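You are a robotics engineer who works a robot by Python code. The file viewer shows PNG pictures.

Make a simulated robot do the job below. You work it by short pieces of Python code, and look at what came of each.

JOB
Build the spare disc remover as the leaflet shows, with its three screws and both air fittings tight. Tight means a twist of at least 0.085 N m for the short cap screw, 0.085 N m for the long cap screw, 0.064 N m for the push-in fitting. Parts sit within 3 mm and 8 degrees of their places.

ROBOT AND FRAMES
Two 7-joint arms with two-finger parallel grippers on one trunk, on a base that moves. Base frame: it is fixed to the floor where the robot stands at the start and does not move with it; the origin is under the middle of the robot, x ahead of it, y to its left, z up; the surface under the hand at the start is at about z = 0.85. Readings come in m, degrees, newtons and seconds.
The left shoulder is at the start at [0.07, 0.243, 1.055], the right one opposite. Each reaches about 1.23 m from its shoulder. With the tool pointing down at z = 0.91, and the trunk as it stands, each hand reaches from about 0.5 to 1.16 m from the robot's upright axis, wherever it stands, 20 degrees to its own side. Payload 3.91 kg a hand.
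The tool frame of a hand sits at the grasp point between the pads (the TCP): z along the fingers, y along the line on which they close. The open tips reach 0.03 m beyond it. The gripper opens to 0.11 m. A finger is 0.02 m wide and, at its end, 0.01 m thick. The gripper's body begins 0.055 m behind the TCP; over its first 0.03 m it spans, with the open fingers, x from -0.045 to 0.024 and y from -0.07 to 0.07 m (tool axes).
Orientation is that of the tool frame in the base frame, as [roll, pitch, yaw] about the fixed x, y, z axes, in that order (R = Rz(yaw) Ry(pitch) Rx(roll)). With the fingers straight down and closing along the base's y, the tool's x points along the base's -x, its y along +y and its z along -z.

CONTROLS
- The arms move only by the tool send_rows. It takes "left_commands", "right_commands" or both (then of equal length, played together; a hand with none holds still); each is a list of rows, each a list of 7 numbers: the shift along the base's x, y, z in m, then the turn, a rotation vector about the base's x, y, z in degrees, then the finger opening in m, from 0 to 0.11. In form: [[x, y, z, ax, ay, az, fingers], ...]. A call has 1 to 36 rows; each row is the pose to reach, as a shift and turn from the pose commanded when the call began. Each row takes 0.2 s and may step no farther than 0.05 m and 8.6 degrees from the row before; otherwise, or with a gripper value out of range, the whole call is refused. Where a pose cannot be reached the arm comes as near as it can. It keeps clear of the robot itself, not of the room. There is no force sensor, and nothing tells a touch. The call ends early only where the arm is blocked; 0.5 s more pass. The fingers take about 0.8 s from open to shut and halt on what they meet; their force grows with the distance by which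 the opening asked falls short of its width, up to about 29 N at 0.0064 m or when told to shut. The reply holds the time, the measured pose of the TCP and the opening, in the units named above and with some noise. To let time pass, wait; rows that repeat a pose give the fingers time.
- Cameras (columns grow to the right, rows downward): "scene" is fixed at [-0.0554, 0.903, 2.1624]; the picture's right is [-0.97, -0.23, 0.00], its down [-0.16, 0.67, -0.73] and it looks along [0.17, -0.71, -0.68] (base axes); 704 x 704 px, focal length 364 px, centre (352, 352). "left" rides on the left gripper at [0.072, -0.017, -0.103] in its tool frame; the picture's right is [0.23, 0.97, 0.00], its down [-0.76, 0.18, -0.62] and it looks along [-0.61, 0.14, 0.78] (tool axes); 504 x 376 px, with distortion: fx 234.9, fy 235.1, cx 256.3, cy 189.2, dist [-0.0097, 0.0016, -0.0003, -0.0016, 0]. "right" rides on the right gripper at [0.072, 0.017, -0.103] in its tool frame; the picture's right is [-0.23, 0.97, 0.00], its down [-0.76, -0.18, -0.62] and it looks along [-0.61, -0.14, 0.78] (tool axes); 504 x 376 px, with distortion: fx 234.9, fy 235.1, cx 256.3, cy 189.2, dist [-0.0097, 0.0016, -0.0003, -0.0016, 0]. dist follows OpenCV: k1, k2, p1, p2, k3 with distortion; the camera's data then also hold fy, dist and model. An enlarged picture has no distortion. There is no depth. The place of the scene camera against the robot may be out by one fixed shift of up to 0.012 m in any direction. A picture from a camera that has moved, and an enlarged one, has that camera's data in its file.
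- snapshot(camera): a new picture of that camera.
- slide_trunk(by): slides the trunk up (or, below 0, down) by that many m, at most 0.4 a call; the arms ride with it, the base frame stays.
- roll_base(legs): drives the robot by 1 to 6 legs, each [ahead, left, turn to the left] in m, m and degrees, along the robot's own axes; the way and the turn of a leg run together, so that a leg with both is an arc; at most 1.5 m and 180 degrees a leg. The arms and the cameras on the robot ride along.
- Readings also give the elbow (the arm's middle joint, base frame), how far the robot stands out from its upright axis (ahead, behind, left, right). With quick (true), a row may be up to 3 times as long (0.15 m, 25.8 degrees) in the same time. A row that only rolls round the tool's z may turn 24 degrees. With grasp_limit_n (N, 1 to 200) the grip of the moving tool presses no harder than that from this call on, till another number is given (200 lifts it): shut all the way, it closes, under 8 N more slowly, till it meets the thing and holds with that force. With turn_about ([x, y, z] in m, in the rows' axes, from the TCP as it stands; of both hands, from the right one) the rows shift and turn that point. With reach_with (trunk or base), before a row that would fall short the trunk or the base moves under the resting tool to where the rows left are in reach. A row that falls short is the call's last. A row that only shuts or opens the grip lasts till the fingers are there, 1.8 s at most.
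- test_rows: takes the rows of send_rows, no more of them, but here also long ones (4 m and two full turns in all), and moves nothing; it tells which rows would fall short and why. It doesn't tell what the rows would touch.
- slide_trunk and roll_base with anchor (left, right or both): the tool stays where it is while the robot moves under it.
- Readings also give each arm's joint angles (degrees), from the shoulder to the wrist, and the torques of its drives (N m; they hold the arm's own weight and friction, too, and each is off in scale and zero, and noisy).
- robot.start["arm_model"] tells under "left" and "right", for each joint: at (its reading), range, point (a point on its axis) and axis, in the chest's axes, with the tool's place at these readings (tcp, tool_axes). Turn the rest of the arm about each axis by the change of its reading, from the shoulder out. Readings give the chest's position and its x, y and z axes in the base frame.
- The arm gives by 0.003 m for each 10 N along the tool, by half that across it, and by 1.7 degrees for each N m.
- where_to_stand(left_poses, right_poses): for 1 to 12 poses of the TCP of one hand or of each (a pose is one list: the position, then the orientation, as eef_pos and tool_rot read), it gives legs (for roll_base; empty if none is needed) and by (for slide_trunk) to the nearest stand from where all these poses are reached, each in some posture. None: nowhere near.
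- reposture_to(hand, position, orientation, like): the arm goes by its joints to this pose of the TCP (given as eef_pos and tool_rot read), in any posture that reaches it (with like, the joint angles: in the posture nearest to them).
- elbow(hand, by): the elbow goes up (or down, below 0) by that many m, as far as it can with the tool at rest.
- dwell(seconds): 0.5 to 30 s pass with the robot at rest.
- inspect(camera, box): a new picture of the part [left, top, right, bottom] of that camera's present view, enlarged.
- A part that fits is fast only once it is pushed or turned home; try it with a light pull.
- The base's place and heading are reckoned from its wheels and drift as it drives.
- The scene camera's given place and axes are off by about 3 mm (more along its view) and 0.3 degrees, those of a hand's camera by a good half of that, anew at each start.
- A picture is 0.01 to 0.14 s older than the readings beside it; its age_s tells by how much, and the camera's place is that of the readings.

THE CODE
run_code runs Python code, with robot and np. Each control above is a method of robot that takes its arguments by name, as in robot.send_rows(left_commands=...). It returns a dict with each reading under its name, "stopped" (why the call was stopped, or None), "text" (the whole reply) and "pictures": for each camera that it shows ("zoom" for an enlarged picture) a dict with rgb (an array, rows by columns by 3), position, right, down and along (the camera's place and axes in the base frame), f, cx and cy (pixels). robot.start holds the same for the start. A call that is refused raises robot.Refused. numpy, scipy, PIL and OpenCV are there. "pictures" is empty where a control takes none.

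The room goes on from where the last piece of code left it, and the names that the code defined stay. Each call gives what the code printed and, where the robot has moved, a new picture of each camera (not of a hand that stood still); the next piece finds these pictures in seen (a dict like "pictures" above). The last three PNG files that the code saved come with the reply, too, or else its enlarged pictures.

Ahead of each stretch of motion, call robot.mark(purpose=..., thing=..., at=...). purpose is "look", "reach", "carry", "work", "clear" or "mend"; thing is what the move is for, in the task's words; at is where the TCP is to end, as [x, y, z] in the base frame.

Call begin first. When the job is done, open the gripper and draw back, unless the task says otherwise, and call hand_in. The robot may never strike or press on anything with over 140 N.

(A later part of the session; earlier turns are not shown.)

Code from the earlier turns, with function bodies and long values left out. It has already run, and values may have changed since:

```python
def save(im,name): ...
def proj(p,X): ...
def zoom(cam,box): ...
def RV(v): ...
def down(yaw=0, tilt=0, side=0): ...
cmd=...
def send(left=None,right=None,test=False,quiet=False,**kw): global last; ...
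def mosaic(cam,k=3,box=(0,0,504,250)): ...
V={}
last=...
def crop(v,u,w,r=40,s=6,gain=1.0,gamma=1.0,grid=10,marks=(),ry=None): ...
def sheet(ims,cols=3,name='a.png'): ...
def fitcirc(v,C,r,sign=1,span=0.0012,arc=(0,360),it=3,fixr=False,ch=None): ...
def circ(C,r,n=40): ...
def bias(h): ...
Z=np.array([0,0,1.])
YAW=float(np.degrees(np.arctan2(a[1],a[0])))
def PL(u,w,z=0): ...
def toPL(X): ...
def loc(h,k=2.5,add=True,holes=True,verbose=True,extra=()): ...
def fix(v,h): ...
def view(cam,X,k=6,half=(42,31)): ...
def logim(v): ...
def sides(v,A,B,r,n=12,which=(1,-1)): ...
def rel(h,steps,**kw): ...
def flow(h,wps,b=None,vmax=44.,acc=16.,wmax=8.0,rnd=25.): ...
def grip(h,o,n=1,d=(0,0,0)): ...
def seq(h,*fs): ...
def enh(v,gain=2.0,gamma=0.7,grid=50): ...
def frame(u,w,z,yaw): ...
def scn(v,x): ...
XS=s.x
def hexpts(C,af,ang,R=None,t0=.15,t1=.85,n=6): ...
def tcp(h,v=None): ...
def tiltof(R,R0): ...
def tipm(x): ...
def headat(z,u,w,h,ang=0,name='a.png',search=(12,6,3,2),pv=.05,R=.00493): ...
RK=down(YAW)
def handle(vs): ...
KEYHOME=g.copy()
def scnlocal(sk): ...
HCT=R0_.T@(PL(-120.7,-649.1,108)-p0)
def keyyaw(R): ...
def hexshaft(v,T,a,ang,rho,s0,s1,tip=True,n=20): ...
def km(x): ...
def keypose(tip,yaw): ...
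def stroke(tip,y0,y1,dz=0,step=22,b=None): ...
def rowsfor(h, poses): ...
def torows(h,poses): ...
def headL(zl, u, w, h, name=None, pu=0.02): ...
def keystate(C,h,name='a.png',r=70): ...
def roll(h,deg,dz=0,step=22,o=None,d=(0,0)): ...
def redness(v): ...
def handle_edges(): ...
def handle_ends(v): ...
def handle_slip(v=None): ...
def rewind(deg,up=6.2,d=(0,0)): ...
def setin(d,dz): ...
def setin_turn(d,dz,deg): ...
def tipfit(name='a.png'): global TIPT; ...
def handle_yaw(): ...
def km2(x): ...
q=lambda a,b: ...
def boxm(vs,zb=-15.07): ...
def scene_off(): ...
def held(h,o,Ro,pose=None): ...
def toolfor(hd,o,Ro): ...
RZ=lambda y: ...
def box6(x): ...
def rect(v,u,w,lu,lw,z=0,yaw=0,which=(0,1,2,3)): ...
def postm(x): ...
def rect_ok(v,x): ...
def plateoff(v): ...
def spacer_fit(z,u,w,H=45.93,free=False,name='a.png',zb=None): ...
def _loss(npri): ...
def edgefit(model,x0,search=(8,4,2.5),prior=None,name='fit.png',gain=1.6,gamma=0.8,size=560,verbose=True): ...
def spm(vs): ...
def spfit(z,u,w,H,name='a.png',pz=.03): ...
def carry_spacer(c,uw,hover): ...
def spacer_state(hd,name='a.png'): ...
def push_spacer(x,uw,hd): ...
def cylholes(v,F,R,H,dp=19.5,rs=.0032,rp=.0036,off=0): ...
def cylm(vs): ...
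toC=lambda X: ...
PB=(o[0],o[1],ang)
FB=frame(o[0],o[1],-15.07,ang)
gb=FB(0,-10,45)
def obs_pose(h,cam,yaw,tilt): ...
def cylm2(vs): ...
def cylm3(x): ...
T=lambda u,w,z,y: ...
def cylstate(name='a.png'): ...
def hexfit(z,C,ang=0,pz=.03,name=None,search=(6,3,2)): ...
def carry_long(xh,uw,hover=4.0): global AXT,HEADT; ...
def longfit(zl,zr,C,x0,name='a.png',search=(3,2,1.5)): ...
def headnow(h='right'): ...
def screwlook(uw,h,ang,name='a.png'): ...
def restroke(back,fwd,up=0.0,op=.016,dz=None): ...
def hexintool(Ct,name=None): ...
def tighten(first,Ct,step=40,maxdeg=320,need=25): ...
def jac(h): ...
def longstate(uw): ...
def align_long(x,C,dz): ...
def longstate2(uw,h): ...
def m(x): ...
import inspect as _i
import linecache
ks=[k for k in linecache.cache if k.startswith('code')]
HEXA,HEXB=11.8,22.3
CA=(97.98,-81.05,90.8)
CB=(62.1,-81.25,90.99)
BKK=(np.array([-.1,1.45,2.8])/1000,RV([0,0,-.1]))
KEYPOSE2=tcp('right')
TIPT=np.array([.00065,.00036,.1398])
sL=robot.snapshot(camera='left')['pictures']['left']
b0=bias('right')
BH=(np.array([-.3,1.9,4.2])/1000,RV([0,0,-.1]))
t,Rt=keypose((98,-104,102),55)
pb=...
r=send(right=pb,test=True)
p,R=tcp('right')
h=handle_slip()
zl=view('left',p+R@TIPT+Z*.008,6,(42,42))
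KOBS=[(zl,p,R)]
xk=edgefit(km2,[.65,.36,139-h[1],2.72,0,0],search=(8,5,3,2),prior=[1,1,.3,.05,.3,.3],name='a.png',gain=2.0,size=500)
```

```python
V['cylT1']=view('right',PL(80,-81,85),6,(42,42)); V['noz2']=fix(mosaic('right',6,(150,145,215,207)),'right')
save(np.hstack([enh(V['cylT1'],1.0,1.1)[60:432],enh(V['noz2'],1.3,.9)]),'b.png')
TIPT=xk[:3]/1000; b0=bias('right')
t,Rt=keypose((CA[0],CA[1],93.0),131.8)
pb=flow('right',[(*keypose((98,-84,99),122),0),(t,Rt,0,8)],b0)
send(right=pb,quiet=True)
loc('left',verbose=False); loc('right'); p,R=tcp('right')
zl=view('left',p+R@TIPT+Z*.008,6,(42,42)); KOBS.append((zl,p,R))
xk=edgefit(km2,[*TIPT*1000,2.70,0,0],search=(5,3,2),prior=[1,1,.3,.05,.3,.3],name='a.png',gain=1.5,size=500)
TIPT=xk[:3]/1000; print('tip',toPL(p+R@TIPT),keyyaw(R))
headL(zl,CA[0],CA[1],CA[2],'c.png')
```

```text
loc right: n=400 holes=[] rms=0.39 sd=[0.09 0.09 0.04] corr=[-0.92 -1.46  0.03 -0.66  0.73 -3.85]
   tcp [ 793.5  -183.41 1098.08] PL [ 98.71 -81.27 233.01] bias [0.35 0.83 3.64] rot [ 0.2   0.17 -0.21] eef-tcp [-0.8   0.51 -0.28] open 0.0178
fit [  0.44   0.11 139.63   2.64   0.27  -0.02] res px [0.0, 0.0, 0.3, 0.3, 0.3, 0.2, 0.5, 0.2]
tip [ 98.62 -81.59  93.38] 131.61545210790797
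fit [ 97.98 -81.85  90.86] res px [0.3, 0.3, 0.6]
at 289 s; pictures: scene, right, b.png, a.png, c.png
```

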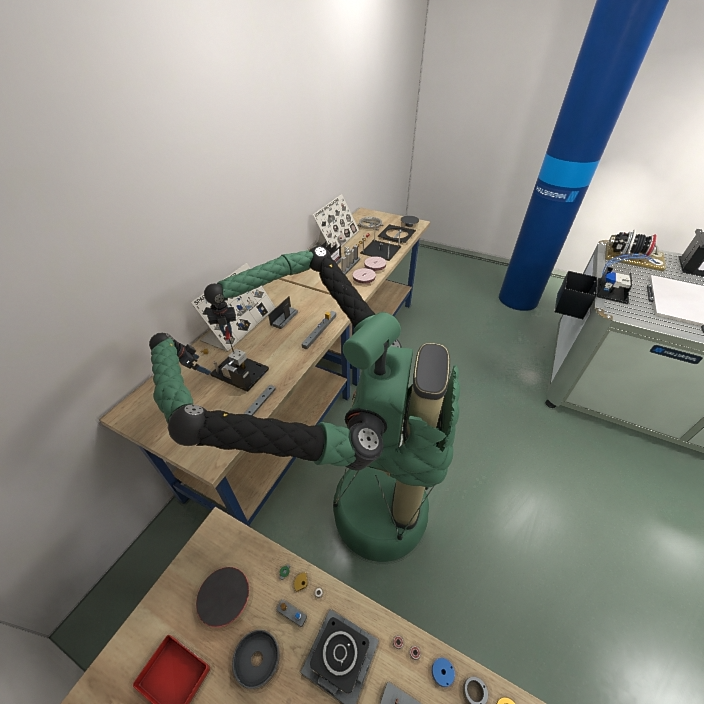

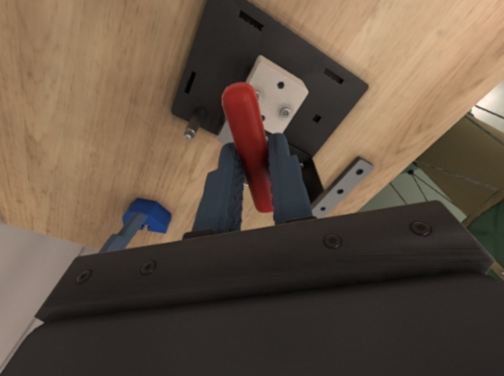

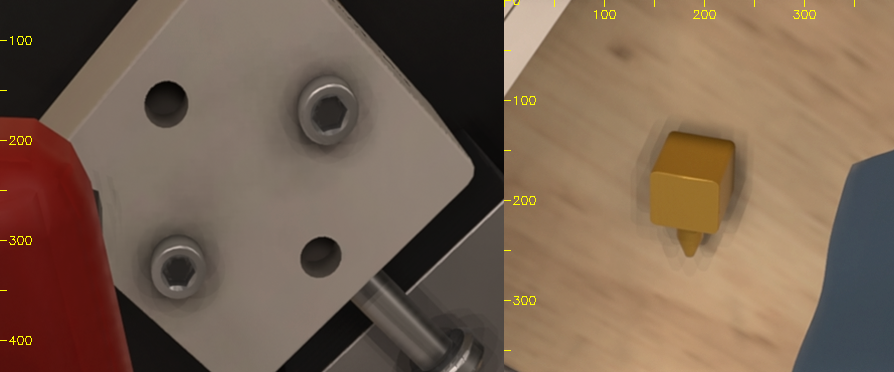

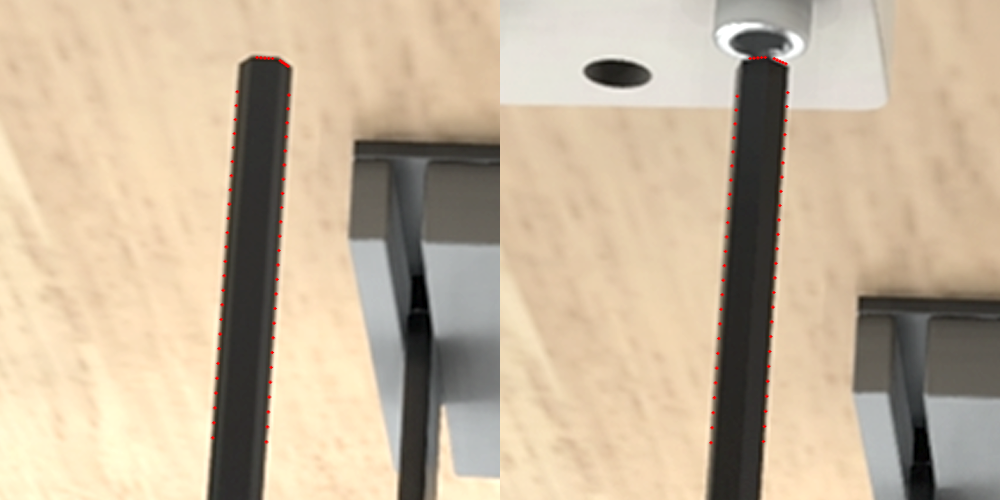

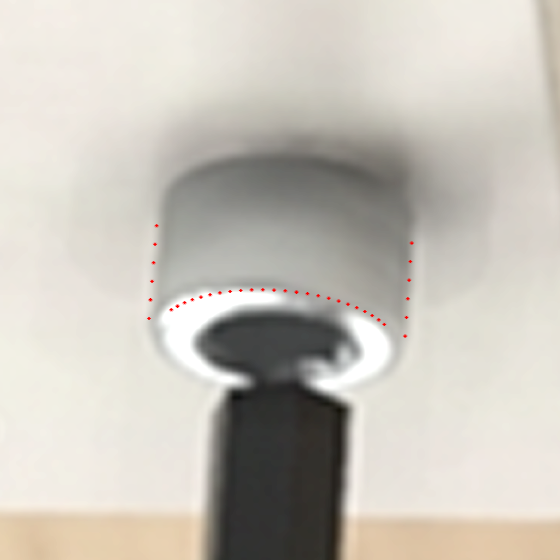

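```python
z=V['cylT1']
for C,a,n in ((CA,HEXA,'b.png'),(CB,HEXB,'c.png')):
    x=edgefit(lambda x:[(z,P) for P in hexpts(PL(*x[:3])-Z*.0003,.00513,x[3])],[*C,a],search=(4,2),prior=[1,1,.05,20],name=None)
robot.mark(purpose='work',thing='long cap screw',at=(keypose((*CA[:2],87.5),131.8)[0]).tolist())
send(right=rel('right',[(-.5,.5,-1.2,1),(-.5,.5,-3.6,1),(-.5,.5,-6.0,1),(-.5,.5,-6.0,1)]),quiet=True)
T0,y,zl=keystate(CA,CA[2]); handle_slip()
```

```text
fit [ 98.01 -81.09  90.8   11.57] res px [0.0, 0.1, 0.2, 0.3, 0.8, 0.0]
fit [ 62.07 -80.94  90.99  25.67] res px [0.1, 0.1, 0.1, 0.2, 0.1, 0.0]
fit [ 97.98 -81.95  90.98] res px [0.2, 0.2, 0.9]
tip if unslipped [ 97.67 -80.53  88.1 ] seen sideways off [-0.79] yaw 131.8 head [ 97.98 -81.95  90.98] bias z 4.36 open 0.0178 tq [37.11, 9.9, 18.73, -8.28, 0.28, -0.01, 0.01] t 290.2
ends [0.27 0.95] rise [-1.17 -0.98]
at 290 s; pictures: scene, right, a.png
```

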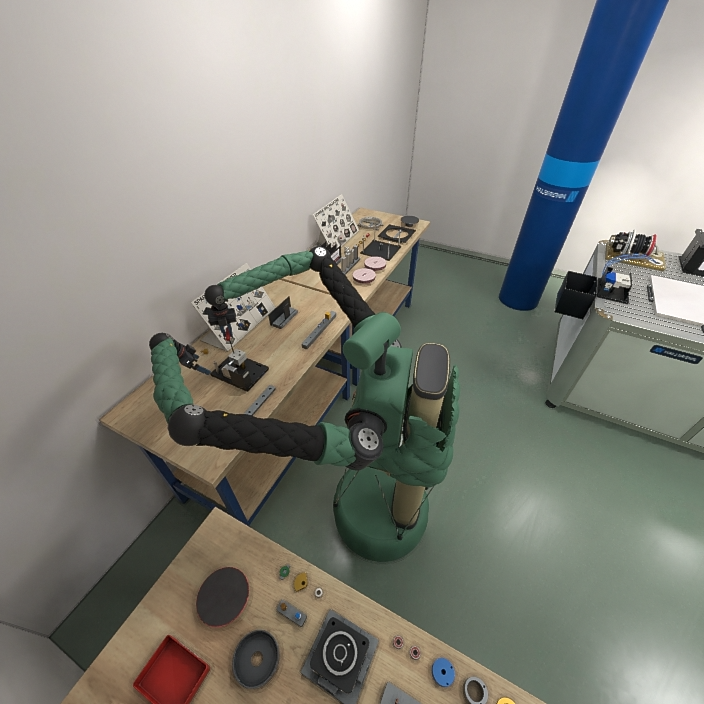

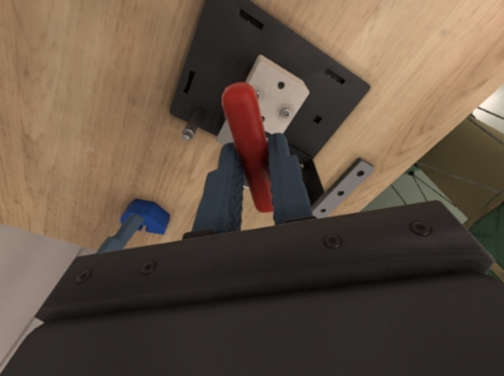

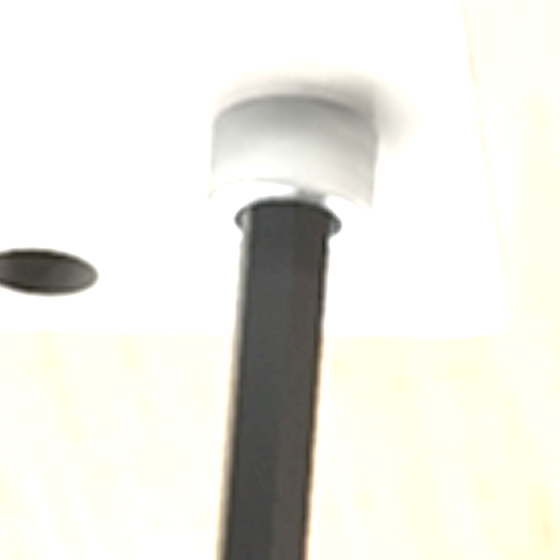

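```python
tot=0
while last['right_opening']<0.0185 and tot<190:
    send(right=roll('right',22,-.12 if tot<40 else -.05),quiet=True); tot+=22
    print(tot,last['right_opening'],last['right_joint torques'][-1],last['right_joint angles'][-1])
T0,y,zl=keystate(CA,CA[2]); handle_slip(); handle_yaw(); plateoff(V['lastright'])
```

```text
22 0.0178 0.2 -45.1
44 0.0179 0.24 -23.8
66 0.0184 0.24 -2.4
88 0.0191 0.25 18.4
fit [ 97.98 -81.77  90.9 ] res px [0.4, 0.2, 0.6]
tip if unslipped [ 98.08 -80.36  87.46] seen sideways off [-0.11] yaw 43.9 head [ 97.98 -81.77  90.9 ] bias z 4.06 open 0.0191 tq [36.72, 11.35, 16.0, -10.32, 0.39, -0.1, 0.25] t 292.9
ends [-0.2  0.7] rise [ 0.88 -0.72]
handle edges [[-11.6, 6.6], [-5.9, 4.9]] turn in grip -4.2
plate landmarks off by {'slotF': [-0.05, 0.17]}
at 293 s; pictures: scene, right, a.png
```

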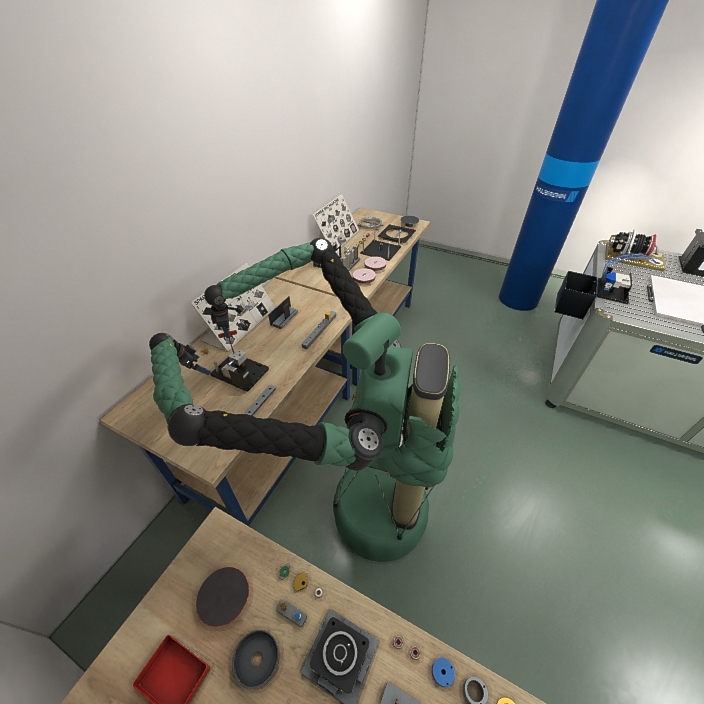

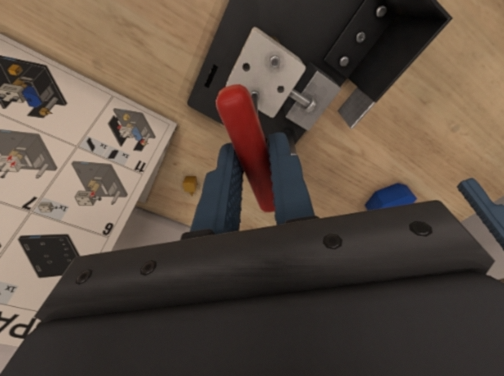

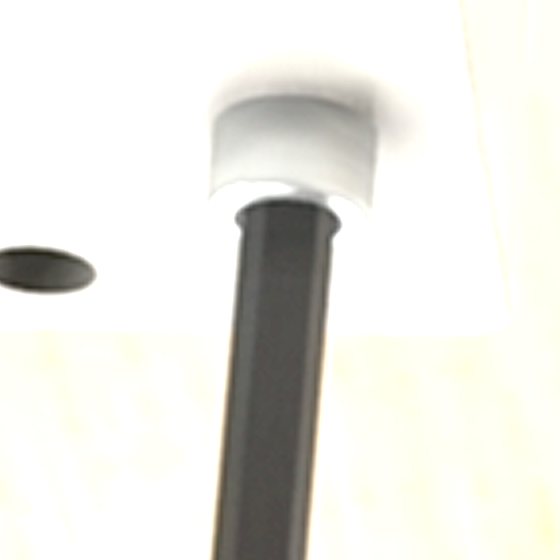

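```python
b0=(np.array([.0,1.2,3.7])/1000,bias('right')[1]); HEXB=24.5
t,Rt=keypose((CB[0],CB[1],93.2),180+HEXB)
robot.mark(purpose='carry',thing='hex key',at=t.tolist())
pb=seq('right',lambda:roll('right',-8),lambda:rel('right',[(0,0,5,1),(0,0,11,1)]))
keep=cmd['right']; cmd['right']=list(pb[-1]); 
tgt=t-b0[0]; d=toPL(tgt)-toPL(cmd['right'][0]); ang=180+HEXB-(43.9+8)
pr=roll('right',-ang,0,d=(d[0],d[1])); cmd['right']=list(pr[-1]); pd=rel('right',[(0,0,d[2],1)]); cmd['right']=keep
print(d,ang)
pb=pb+pr+pd
r=send(right=pb+[(pb[-1][0],pb[-1][1]@RV([0,0,a]),0) for a in range(20,305,20)],test=True)
send(right=pb,quiet=True)
loc('left',verbose=False); loc('right'); p,R=tcp('right'); h=handle_slip(); handle_yaw()
zl=view('left',p+R@TIPT+Z*.008,6,(42,42)); KOBS=[(zl,p,R)]
xk=edgefit(km2,[TIPT[0]*1000,TIPT[1]*1000,138.85-h[1],2.68,0,0],search=(5,3,2),prior=[.5,.5,.2,.05,.3,.3],name='a.png',gain=1.5,size=500)
print('tip',toPL(p+R@(xk[:3]/1000)),'prior',toPL(p+R@TIPT),keyyaw(R))
headL(zl,CB[0],CB[1],CB[2],'c.png',pu=2)
```

```text
[-36.13  -0.84  -4.9 ] 152.6
every row is in reach
Traceback (most recent call last):
  File "code137", line 11, in <module>
    send(right=pb,quiet=True)
    ~~~~^^^^^^^^^^^^^^^^^^^^^
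  File "code6", line 42, in send
    r=robot.send_rows(**{k+'_commands':torows(k,d[k][i:i+36]) for k in d},**kw)
Refused: row 4 steps farther than a row can; nothing moved
at 293 s; pictures: scene
```

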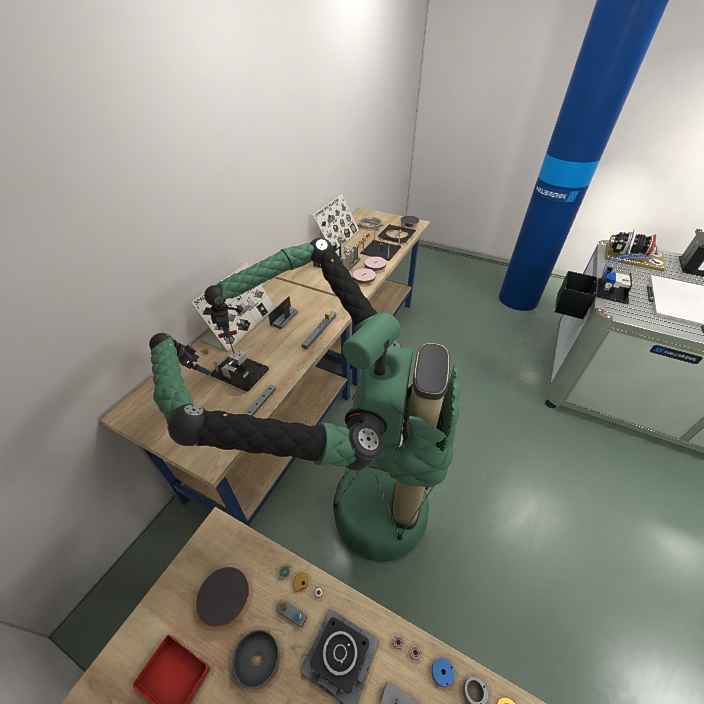

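```python
pb=seq('right',lambda:roll('right',-8),lambda:rel('right',[(0,0,5,1),(0,0,11,1)]),lambda:flow('right',[(*keypose((66,-81.2,98.5),180+HEXB-12),0),(t,Rt,0,8)],b0,wmax=8.4))
send(right=pb,quiet=True)
loc('left',verbose=False); loc('right'); p,R=tcp('right'); h=handle_slip(); handle_yaw()
zl=view('left',p+R@TIPT+Z*.008,6,(42,42)); KOBS=[(zl,p,R)]
xk=edgefit(km2,[TIPT[0]*1000,TIPT[1]*1000,138.85-h[1],2.68,0,0],search=(5,3,2),prior=[.5,.5,.2,.05,.3,.3],name='a.png',gain=1.5,size=500)
print('tip',toPL(p+R@(xk[:3]/1000)),'prior',toPL(p+R@TIPT),keyyaw(R))
headL(zl,CB[0],CB[1],CB[2],'c.png',pu=2)
```

```text
loc right: n=400 holes=[] rms=0.29 sd=[0.1  0.11 0.08] corr=[ 0.71  0.08 -0.11  3.59  0.48  0.73]
   tcp [ 757.39 -174.89 1097.82] PL [ 61.61 -81.41 232.76] bias [-0.07  1.13  3.62] rot [ 0.23  0.21 -0.17] eef-tcp [-2.09  0.69 -2.12] open 0.0174
ends [-0.6   0.05] rise [ 2.64 -0.05]
handle edges [[-8.7, 8.6], [-8.5, 3.9]] turn in grip -0.1
fit [  1.03  -0.81 139.29   2.64   0.06   0.05] res px [0.1, 0.2, 0.5, 0.2]
tip [ 60.74 -79.51  93.47] prior [ 60.57 -80.59  93.13] -155.6952347967373
fit [ 62.09 -81.48  91.77] res px [0.0, 0.3, 0.6]
at 298 s; pictures: scene, right, a.png, c.png
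```

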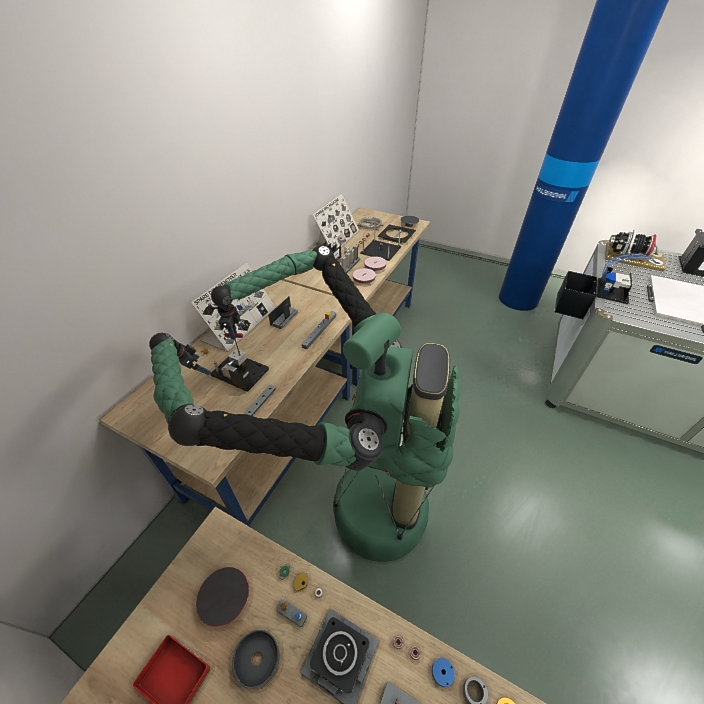

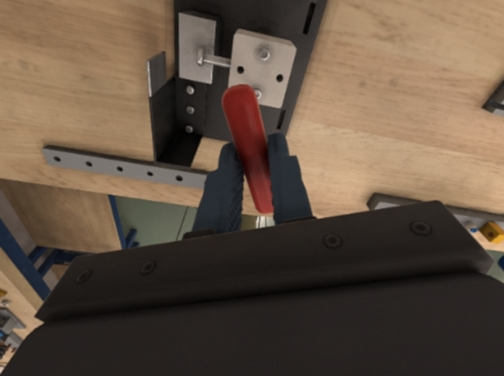

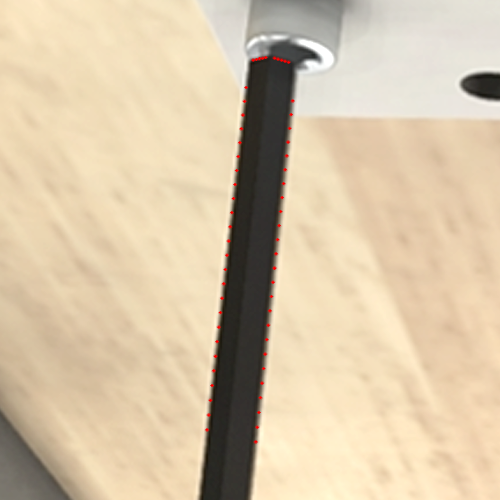

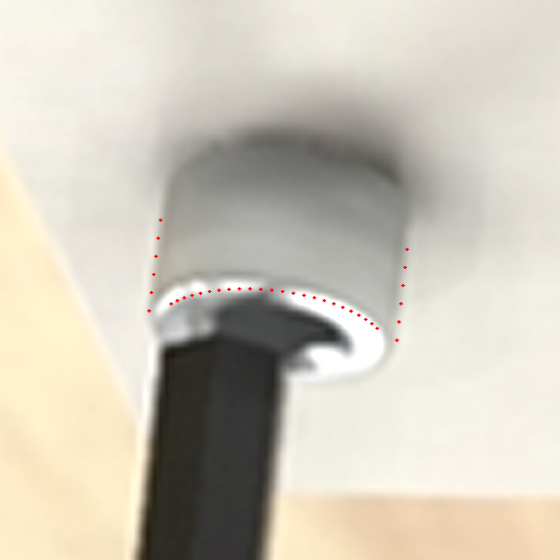

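```python
s0=robot.snapshot(camera='scene')['pictures']['scene']; q=proj(s0,PL(62,-81,105)); print(q)
box=[int(q[0])-25,int(q[1])-25,int(q[0])+25,int(q[1])+25]
ss=[scn(zoom('scene',box),XS) for i in range(4)]
s2=dict(ss[0]); s2['rgb']=np.mean([s['rgb'] for s in ss],0).astype(np.uint8); s2.pop('lg',None)
print(s2['rgb'].shape,s2['f'])
save(crop(s2,*proj(s2,PL(70,-81,95)),70,5,1.0,1,0,marks=[proj(s2,np.array([PL(*CB),PL(*CA),PL(60.74,-79.51,93.47),PL(60.74,-79.51,120)]))]),'a.png')
```

```text
[238.0258 356.4759]
(704, 704, 3) 5128.9
at 298 s; pictures: a.png
```

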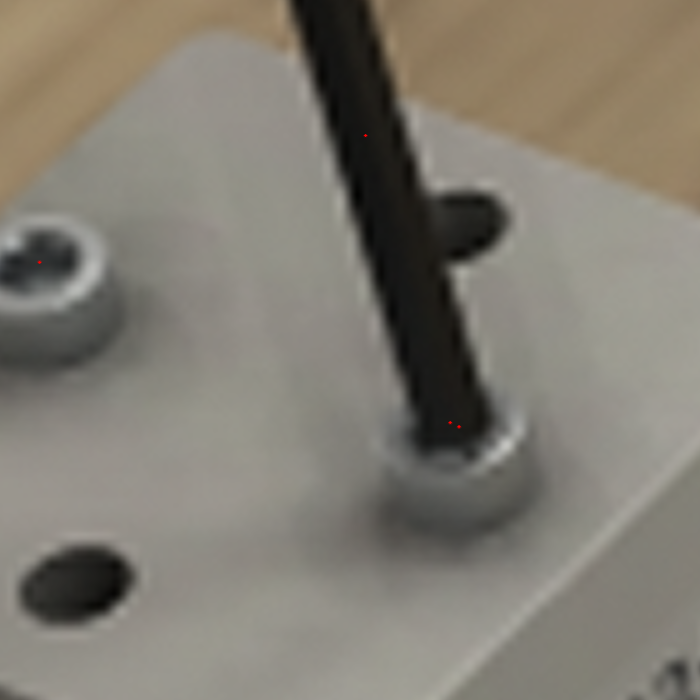

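```python
def shifted(v,dx,dy):
    w=dict(v); w['cx']=v['cx']+dx; w['cy']=v['cy']+dy; return w
logim(s2); s2['lg']=logim(s2)
PORT=[(80.0,-62.1),(80.0,-101.1)]
z=V['cylT1']
for i,pt in enumerate(PORT):
    C,r,e=fitcirc(z,PL(*pt,85.1),.0037,span=.001); print(toPL(C),r*2000,e); PORT[i]=tuple(toPL(C)[:2])
def mS(x):
    w=shifted(s2,x[0],x[1])
    return [(w,circ(PL(*PORT[0],85.1),x[2]/1000,40))]+sides(w,PL(CB[0],CB[1],86.5),PL(CB[0],CB[1],90),x[3]/1000,n=6)+sides(w,PL(CA[0],CA[1],86.5),PL(CA[0],CA[1],90),x[3]/1000,n=6)
xs=edgefit(mS,[0,0,3.7,4.93],search=(5,3,2),prior=[3,3,.2,.2],name=None)
s3=shifted(s2,xs[0],xs[1])
def mK(x):
    T=PL(*x[:3]); Hc=p+R@HCT; a=(Hc-T)/np.linalg.norm(Hc-T)
    return hexshaft(zl,T,a,keyyaw(R),.00264,.003,.03,tip=False,n=20)+hexshaft(s3,T,a,keyyaw(R),x[3]/1000,.004,.03,tip=False,n=20)
xt=edgefit(mK,[60.7,-79.6,93.5,2.7],search=(5,3,2),prior=[3,3,.05,.3],name='a.png',gain=1.2,size=450)
print('tip in tool',R.T@(PL(*xt[:3])-p)*1000)
```

```text
[ 79.98 -62.04  85.1 ] 7.44632610277837 1.6955509218947576e-05
[  80.21 -101.03   85.1 ] 7.444736968178575 1.8105489239579377e-05
fit [-1.31  0.75  3.48  4.92] res px [0.1, 0.6, 0.8, 1.1, 1.0]
fit [ 60.58 -80.18  93.5    2.49] res px [0.3, 0.1, 0.0, 0.0]
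tip in tool [  0.6154  -0.2636 139.2627]
at 298 s; pictures: a.png
```

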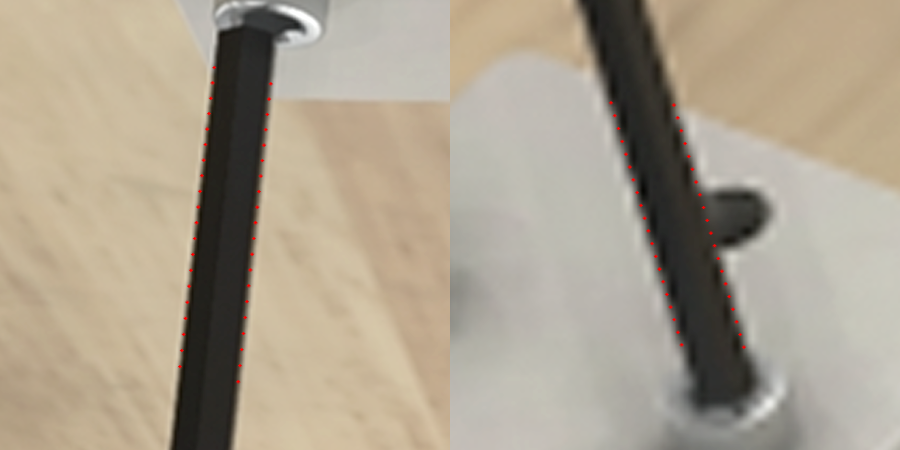

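```python
TIPT=np.array([.0006,-.0003,.1392])
robot.mark(purpose='work',thing='long cap screw',at=(keypose((*CB[:2],87.6),204.5)[0]).tolist())
send(right=rel('right',[(1.4,-.9,-1.4,1)]),quiet=True)
def tip2(C,name='a.png'):
    global zl,s3,p,R
    loc('left',verbose=False); loc('right',verbose=False); p,R=tcp('right'); T0=toPL(p+R@TIPT)
    zl=view('left',PL(*T0)+Z*.008,6,(42,42)); s2=scn(zoom('scene',box),XS); s3=shifted(s2,xs[0],xs[1])
    xt=edgefit(mK,[*T0,2.5],search=(5,3,2),prior=[3,3,.05,.1],name=name,gain=1.2,size=400)
    print('prior',T0,'off',(xt[:2]-np.array(C[:2])).round(2),'yaw',round(keyyaw(R)%360,1)); return xt
xt=tip2((62.1,-81.1))
```

```text
fit [ 61.91 -80.53  92.56   2.5 ] res px [0.1, 0.1, 0.0, 0.0]
prior [ 61.93 -80.55  92.56] off [-0.19  0.57] yaw 204.2
at 299 s; pictures: scene, a.png
```

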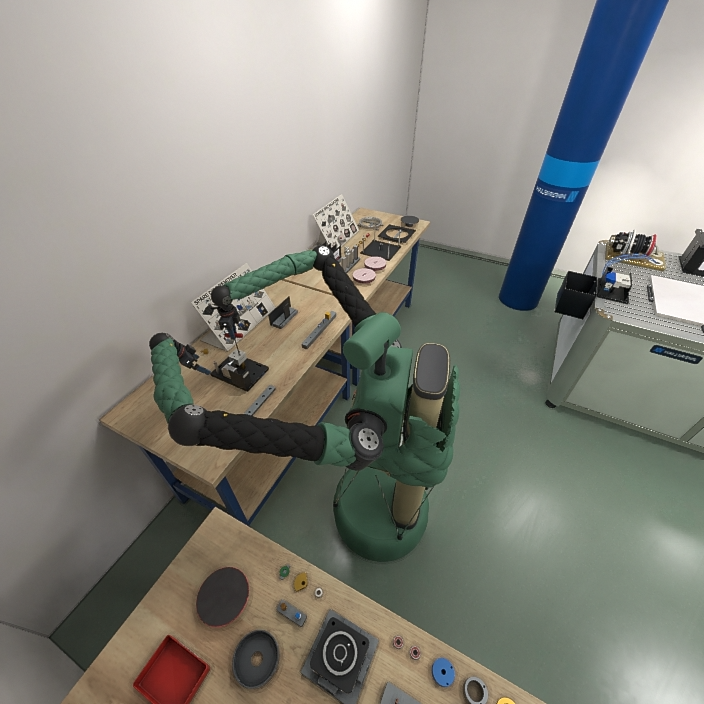

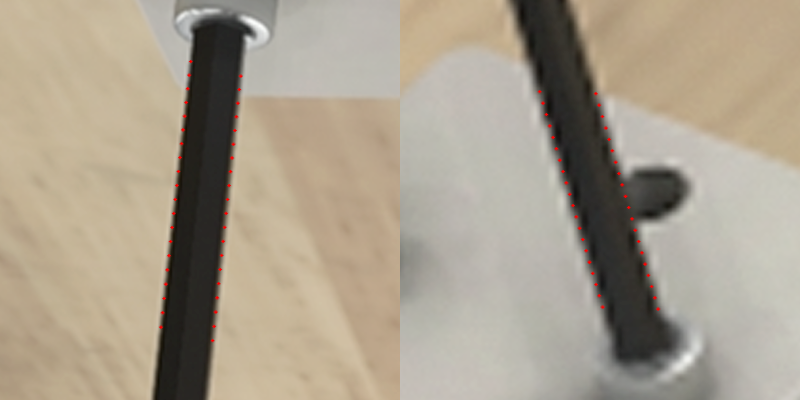

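```python
send(right=rel('right',[(.2,-.6,-.9,1),(.2,-.6,-3,1),(.2,-.6,-5.0,1),(.2,-.6,-5.0,1)]),quiet=True)
T0,y,zl=keystate(CB,CB[2]); h=handle_slip()
if T0[2]+h[1]<88.6:
    send(right=roll('right',150,-.4),quiet=True); tot=150; print(tot,last['right_opening'],last['right_joint torques'][-1])
    while last['right_opening']<0.0183 and tot<280:
        send(right=roll('right',22,-.05),quiet=True); tot+=22
        print(tot,last['right_opening'],last['right_joint torques'][-1],last['right_joint angles'][-1])
    T0,y,zl=keystate(CB,CB[2]); handle_slip(); handle_yaw(); plateoff(V['lastright'])
```

```text
fit [ 62.1  -80.9   91.77] res px [0.3, 0.1, 0.6]
tip if unslipped [ 62.12 -80.99  88.41] seen sideways off [-0.04] yaw -155.8 head [ 62.1  -80.9   91.77] bias z 4.86 open 0.0174 tq [35.03, 10.35, 16.92, -8.67, 0.31, -0.05, 0.1] t 299.6
ends [-0.57  0.  ] rise [ 2.49 -0.  ]
150 0.0174 0.17
172 0.0174 0.01 30.7
194 0.0174 0.2 51.4
216 0.0174 0.24 73.0
238 0.0175 0.16 95.1
260 0.0182 0.15 117.3
282 0.0192 0.27 139.2
fit [ 62.1  -81.21  92.07] res px [0.1, 0.1, 0.3]
tip if unslipped [ 60.75 -81.03  86.67] seen sideways off [-1.32] yaw -77.4 head [ 62.1  -81.21  92.07] bias z 3.83 open 0.0192 tq [32.67, 11.64, 13.54, -13.35, 0.08, -0.09, 0.27] t 305.6
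ends [-0.63 -0.9 ] rise [2.78 0.93]
handle edges [[-12.1, 5.9], [-6.6, 5.0]] turn in grip -5.2
plate landmarks off by {'sq': [0.16, 0.06], 'slotE': [-0.04, -0.04], 'slotN': [-0.14, -0.1]}
at 306 s; pictures: scene, right, a.png
```

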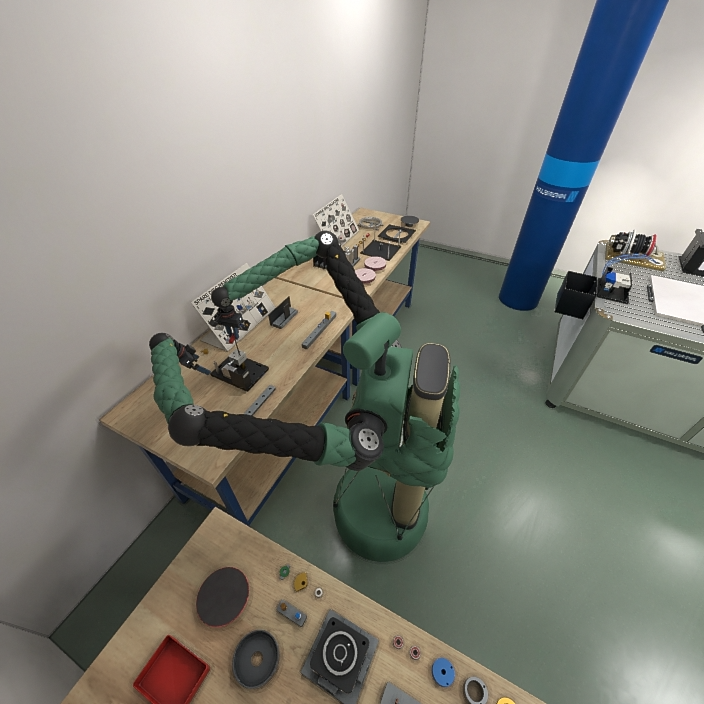

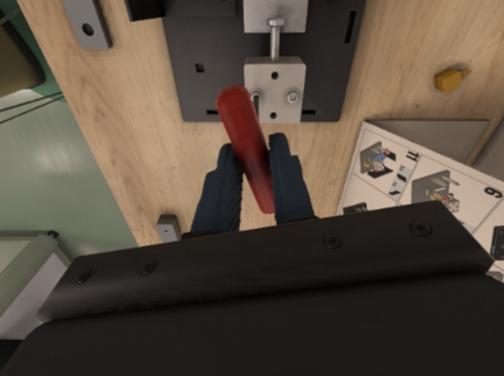

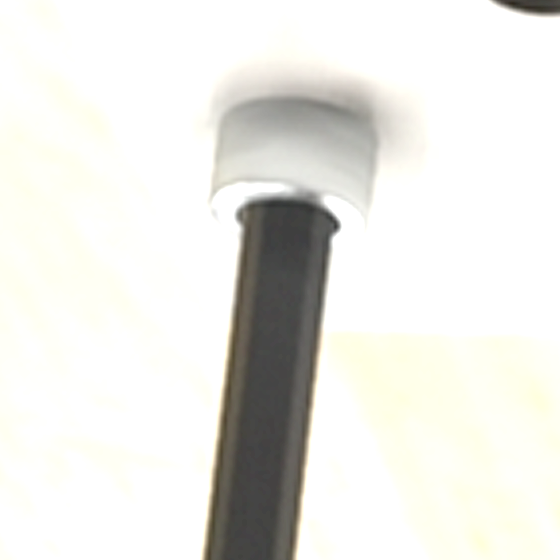

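```python
robot.mark(purpose='clear',thing='long cap screw',at=(cmd['right'][0]+Z*.022).tolist())
send(right=seq('right',lambda:roll('right',-9),lambda:rel('right',[(0,0,6,1),(0,0,18,1)])),quiet=True)
h=handle_slip(); handle_yaw(); TIPT[2]=.13915-h[1]/1000
xt=tip2((62.1,-81.1))
print('tip in tool',R.T@(PL(*xt[:3])-p)*1000, last['right_opening'])
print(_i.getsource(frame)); print('FB',toPL(FB(0,0,0)),toPL(FB(10,0,0)),toPL(FB(0,10,0)),'gb',toPL(gb),'PB',PB)
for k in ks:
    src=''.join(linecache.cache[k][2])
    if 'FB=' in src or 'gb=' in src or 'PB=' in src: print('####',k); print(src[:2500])
save(enh(V['blueL1'],1.3,.9),'b.png')
```

```text
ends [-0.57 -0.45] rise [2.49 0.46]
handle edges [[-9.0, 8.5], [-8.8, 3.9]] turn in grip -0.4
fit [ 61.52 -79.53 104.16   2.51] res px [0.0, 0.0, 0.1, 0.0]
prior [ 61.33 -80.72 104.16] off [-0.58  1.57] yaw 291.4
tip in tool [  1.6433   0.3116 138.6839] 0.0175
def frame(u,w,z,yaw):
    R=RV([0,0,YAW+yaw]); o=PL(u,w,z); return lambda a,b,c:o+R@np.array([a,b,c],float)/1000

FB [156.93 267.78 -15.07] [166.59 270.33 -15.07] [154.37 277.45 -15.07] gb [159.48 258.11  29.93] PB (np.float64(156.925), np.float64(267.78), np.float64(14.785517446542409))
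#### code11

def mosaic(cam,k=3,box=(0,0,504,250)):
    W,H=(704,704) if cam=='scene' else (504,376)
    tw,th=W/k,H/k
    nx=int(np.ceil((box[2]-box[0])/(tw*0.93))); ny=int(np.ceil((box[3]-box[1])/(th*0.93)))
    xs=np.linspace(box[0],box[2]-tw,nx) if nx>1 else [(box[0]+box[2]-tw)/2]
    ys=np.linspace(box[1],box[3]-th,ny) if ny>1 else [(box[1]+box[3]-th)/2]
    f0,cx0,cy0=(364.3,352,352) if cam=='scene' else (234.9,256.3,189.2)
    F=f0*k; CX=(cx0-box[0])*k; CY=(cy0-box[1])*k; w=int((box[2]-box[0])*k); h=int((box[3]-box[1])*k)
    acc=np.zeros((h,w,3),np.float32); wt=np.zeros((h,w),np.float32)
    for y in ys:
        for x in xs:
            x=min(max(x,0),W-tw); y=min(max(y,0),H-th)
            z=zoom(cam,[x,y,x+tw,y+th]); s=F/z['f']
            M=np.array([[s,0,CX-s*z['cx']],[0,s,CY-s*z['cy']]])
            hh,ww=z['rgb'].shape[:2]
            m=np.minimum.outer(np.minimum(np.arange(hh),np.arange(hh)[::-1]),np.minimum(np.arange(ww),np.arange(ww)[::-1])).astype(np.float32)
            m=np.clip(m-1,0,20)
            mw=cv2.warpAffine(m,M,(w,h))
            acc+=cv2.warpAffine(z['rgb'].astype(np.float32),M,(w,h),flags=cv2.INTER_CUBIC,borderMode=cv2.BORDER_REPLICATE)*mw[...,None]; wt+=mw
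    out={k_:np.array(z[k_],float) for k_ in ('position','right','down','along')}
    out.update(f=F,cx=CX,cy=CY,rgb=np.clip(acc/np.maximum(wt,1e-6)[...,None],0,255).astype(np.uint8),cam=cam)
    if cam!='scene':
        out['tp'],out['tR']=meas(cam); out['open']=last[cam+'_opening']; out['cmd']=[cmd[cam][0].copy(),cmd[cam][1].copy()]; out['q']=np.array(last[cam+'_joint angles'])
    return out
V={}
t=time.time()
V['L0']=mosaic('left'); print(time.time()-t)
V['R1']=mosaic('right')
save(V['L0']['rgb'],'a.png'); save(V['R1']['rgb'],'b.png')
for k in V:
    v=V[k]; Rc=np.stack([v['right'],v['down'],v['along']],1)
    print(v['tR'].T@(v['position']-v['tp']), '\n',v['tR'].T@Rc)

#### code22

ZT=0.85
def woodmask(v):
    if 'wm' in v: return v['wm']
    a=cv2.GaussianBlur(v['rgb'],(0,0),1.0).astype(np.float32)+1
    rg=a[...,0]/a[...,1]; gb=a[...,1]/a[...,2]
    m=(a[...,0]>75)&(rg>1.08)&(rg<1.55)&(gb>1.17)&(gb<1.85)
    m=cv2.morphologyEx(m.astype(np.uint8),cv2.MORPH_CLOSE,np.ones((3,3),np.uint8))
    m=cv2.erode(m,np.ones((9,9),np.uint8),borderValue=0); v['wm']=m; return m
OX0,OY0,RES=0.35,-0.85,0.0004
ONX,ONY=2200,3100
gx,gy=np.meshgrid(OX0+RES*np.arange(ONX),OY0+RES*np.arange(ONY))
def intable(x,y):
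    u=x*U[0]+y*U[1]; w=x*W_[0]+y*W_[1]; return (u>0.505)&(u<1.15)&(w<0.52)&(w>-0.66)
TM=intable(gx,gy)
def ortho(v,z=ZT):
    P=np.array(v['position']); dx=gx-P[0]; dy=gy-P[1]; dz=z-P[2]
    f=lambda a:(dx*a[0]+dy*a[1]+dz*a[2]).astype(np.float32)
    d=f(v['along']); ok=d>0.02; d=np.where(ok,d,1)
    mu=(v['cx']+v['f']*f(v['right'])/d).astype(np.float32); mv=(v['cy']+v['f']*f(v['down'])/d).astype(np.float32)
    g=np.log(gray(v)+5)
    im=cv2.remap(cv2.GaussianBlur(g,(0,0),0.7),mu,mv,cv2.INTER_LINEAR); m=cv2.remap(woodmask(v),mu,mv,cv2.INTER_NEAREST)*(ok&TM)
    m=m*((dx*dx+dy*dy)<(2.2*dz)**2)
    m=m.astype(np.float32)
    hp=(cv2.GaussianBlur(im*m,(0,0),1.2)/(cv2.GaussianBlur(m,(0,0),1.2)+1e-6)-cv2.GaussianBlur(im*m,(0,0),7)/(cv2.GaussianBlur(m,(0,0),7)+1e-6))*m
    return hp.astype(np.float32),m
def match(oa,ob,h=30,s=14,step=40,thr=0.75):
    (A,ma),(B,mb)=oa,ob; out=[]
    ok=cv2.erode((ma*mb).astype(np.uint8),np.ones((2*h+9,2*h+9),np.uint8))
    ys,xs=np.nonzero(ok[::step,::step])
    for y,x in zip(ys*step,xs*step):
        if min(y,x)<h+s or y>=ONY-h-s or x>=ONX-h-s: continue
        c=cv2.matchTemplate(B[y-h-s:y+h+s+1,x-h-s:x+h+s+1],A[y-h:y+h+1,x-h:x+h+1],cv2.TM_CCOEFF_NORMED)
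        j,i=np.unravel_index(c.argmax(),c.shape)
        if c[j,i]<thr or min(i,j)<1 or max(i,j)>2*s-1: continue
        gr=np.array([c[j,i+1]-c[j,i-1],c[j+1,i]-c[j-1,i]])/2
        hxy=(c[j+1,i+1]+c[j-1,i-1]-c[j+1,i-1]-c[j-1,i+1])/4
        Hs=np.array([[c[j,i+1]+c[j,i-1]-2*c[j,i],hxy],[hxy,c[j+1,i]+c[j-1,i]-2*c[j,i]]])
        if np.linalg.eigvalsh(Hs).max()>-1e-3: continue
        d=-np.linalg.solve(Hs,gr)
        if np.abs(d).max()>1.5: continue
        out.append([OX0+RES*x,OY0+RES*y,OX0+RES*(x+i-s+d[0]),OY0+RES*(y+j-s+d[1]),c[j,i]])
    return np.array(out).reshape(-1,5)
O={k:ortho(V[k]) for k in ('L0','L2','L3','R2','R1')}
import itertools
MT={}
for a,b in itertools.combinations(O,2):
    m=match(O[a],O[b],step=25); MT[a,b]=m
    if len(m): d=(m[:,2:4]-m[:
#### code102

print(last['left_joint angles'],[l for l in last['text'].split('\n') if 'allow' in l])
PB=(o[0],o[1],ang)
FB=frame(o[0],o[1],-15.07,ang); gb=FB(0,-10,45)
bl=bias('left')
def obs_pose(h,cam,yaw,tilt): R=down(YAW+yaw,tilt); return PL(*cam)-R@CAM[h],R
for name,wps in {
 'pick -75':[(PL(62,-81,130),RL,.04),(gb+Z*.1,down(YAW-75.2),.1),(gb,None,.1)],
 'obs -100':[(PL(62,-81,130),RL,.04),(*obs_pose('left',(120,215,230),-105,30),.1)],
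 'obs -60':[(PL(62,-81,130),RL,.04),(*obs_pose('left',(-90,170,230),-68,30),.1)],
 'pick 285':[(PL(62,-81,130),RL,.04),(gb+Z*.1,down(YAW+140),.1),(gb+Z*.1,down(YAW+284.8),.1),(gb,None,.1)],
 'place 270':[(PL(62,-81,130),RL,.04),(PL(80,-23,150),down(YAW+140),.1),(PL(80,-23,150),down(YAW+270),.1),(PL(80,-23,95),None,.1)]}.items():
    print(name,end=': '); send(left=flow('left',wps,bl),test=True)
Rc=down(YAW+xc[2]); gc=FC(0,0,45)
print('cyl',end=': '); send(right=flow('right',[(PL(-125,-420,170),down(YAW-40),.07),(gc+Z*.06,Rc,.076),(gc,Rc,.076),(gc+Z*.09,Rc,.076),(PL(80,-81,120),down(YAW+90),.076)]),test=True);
at 307 s; pictures: scene, right, a.png, b.png
```

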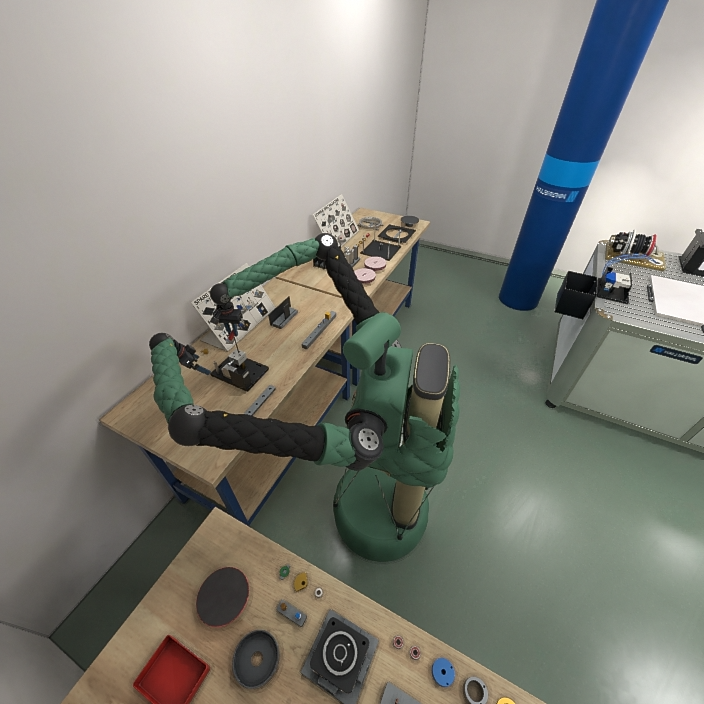

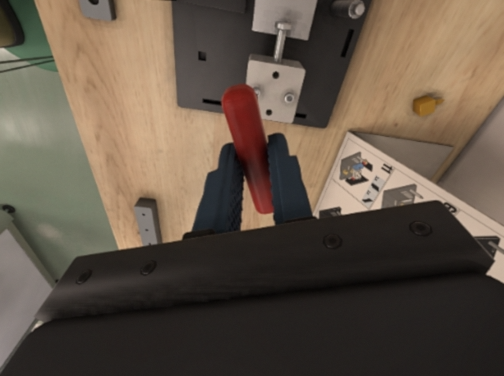

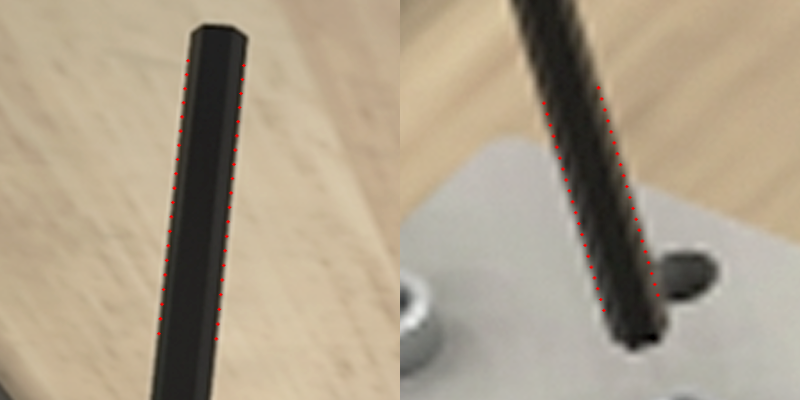

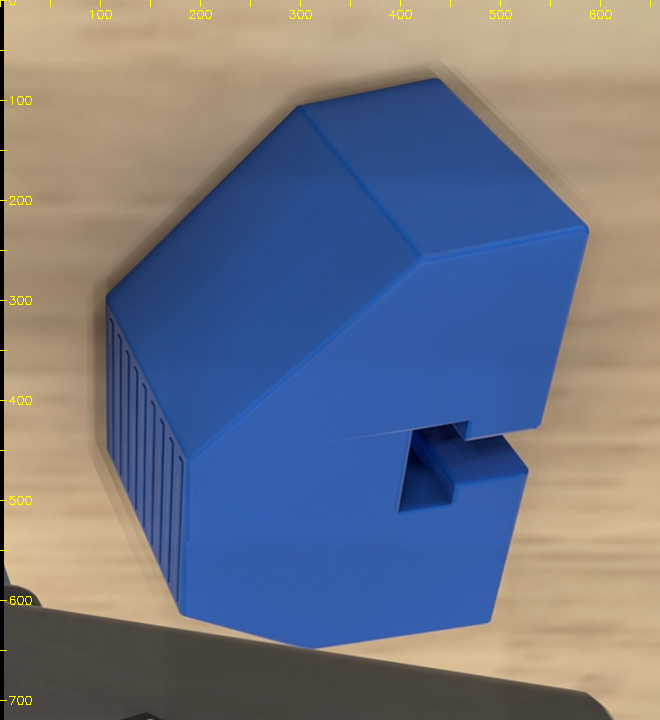

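```python
KOBS=[(zl,p,R)]
xk=edgefit(km2,[1.3,.3,138.7,2.66,0,0],search=(5,3,2),prior=[1,1,.2,.05,.3,.3],name=None)
print([(k,V[k]['rgb'].shape[:2]) for k in V if isinstance(V[k],dict) and 'rgb' in V[k]])
import os; print([f for f in os.listdir('.') if f.endswith('png')])
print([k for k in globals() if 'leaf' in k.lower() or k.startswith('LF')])
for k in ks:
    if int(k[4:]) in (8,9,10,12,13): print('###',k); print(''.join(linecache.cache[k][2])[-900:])
save(V['R1']['rgb'],'a.png')
```

```text
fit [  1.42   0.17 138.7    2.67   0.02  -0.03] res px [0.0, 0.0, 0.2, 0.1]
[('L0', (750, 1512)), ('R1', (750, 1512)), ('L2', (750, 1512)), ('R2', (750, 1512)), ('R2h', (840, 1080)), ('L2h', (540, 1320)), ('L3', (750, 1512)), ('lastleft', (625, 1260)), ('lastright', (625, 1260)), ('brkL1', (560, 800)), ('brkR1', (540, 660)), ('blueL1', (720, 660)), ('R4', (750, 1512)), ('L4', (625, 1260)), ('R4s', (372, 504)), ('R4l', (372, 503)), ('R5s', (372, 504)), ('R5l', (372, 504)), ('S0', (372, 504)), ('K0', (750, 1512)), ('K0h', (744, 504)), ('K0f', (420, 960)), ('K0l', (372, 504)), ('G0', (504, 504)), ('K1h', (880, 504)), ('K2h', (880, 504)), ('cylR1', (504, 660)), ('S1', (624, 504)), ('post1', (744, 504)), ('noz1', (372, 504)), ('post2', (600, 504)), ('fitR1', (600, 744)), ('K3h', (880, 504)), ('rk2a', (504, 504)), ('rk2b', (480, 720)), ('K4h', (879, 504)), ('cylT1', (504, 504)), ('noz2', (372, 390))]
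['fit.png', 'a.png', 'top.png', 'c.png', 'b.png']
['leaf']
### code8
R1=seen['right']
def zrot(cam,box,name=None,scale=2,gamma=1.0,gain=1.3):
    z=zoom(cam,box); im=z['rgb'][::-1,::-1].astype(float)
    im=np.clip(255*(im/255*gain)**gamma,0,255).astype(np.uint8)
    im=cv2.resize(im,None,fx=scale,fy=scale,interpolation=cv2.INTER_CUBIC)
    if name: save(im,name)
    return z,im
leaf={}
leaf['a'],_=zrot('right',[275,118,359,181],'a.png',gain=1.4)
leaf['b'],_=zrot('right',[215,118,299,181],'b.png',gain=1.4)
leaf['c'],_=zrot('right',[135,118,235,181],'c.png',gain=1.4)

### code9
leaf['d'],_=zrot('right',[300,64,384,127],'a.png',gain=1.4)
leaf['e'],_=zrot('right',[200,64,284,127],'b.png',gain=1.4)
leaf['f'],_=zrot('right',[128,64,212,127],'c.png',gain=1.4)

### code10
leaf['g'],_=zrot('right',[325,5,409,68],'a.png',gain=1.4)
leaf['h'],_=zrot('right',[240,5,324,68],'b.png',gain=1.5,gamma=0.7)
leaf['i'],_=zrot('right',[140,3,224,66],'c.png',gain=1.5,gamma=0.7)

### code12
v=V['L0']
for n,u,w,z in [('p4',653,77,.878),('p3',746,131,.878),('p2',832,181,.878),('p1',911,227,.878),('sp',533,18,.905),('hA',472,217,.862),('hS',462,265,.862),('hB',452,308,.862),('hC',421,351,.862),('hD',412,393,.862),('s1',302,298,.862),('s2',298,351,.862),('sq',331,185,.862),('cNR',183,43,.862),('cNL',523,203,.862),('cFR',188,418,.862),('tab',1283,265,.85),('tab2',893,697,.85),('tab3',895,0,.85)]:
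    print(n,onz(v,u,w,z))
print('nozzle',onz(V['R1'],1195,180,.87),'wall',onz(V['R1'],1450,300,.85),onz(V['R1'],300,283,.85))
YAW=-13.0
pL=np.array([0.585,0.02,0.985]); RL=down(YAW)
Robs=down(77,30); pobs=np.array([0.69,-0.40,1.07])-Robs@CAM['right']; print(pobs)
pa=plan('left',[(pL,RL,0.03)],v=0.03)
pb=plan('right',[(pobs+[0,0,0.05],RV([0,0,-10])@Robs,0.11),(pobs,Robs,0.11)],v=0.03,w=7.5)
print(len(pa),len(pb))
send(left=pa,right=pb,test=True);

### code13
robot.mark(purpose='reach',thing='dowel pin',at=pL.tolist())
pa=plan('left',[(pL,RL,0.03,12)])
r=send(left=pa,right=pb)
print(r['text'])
at 307 s; pictures: a.png
```

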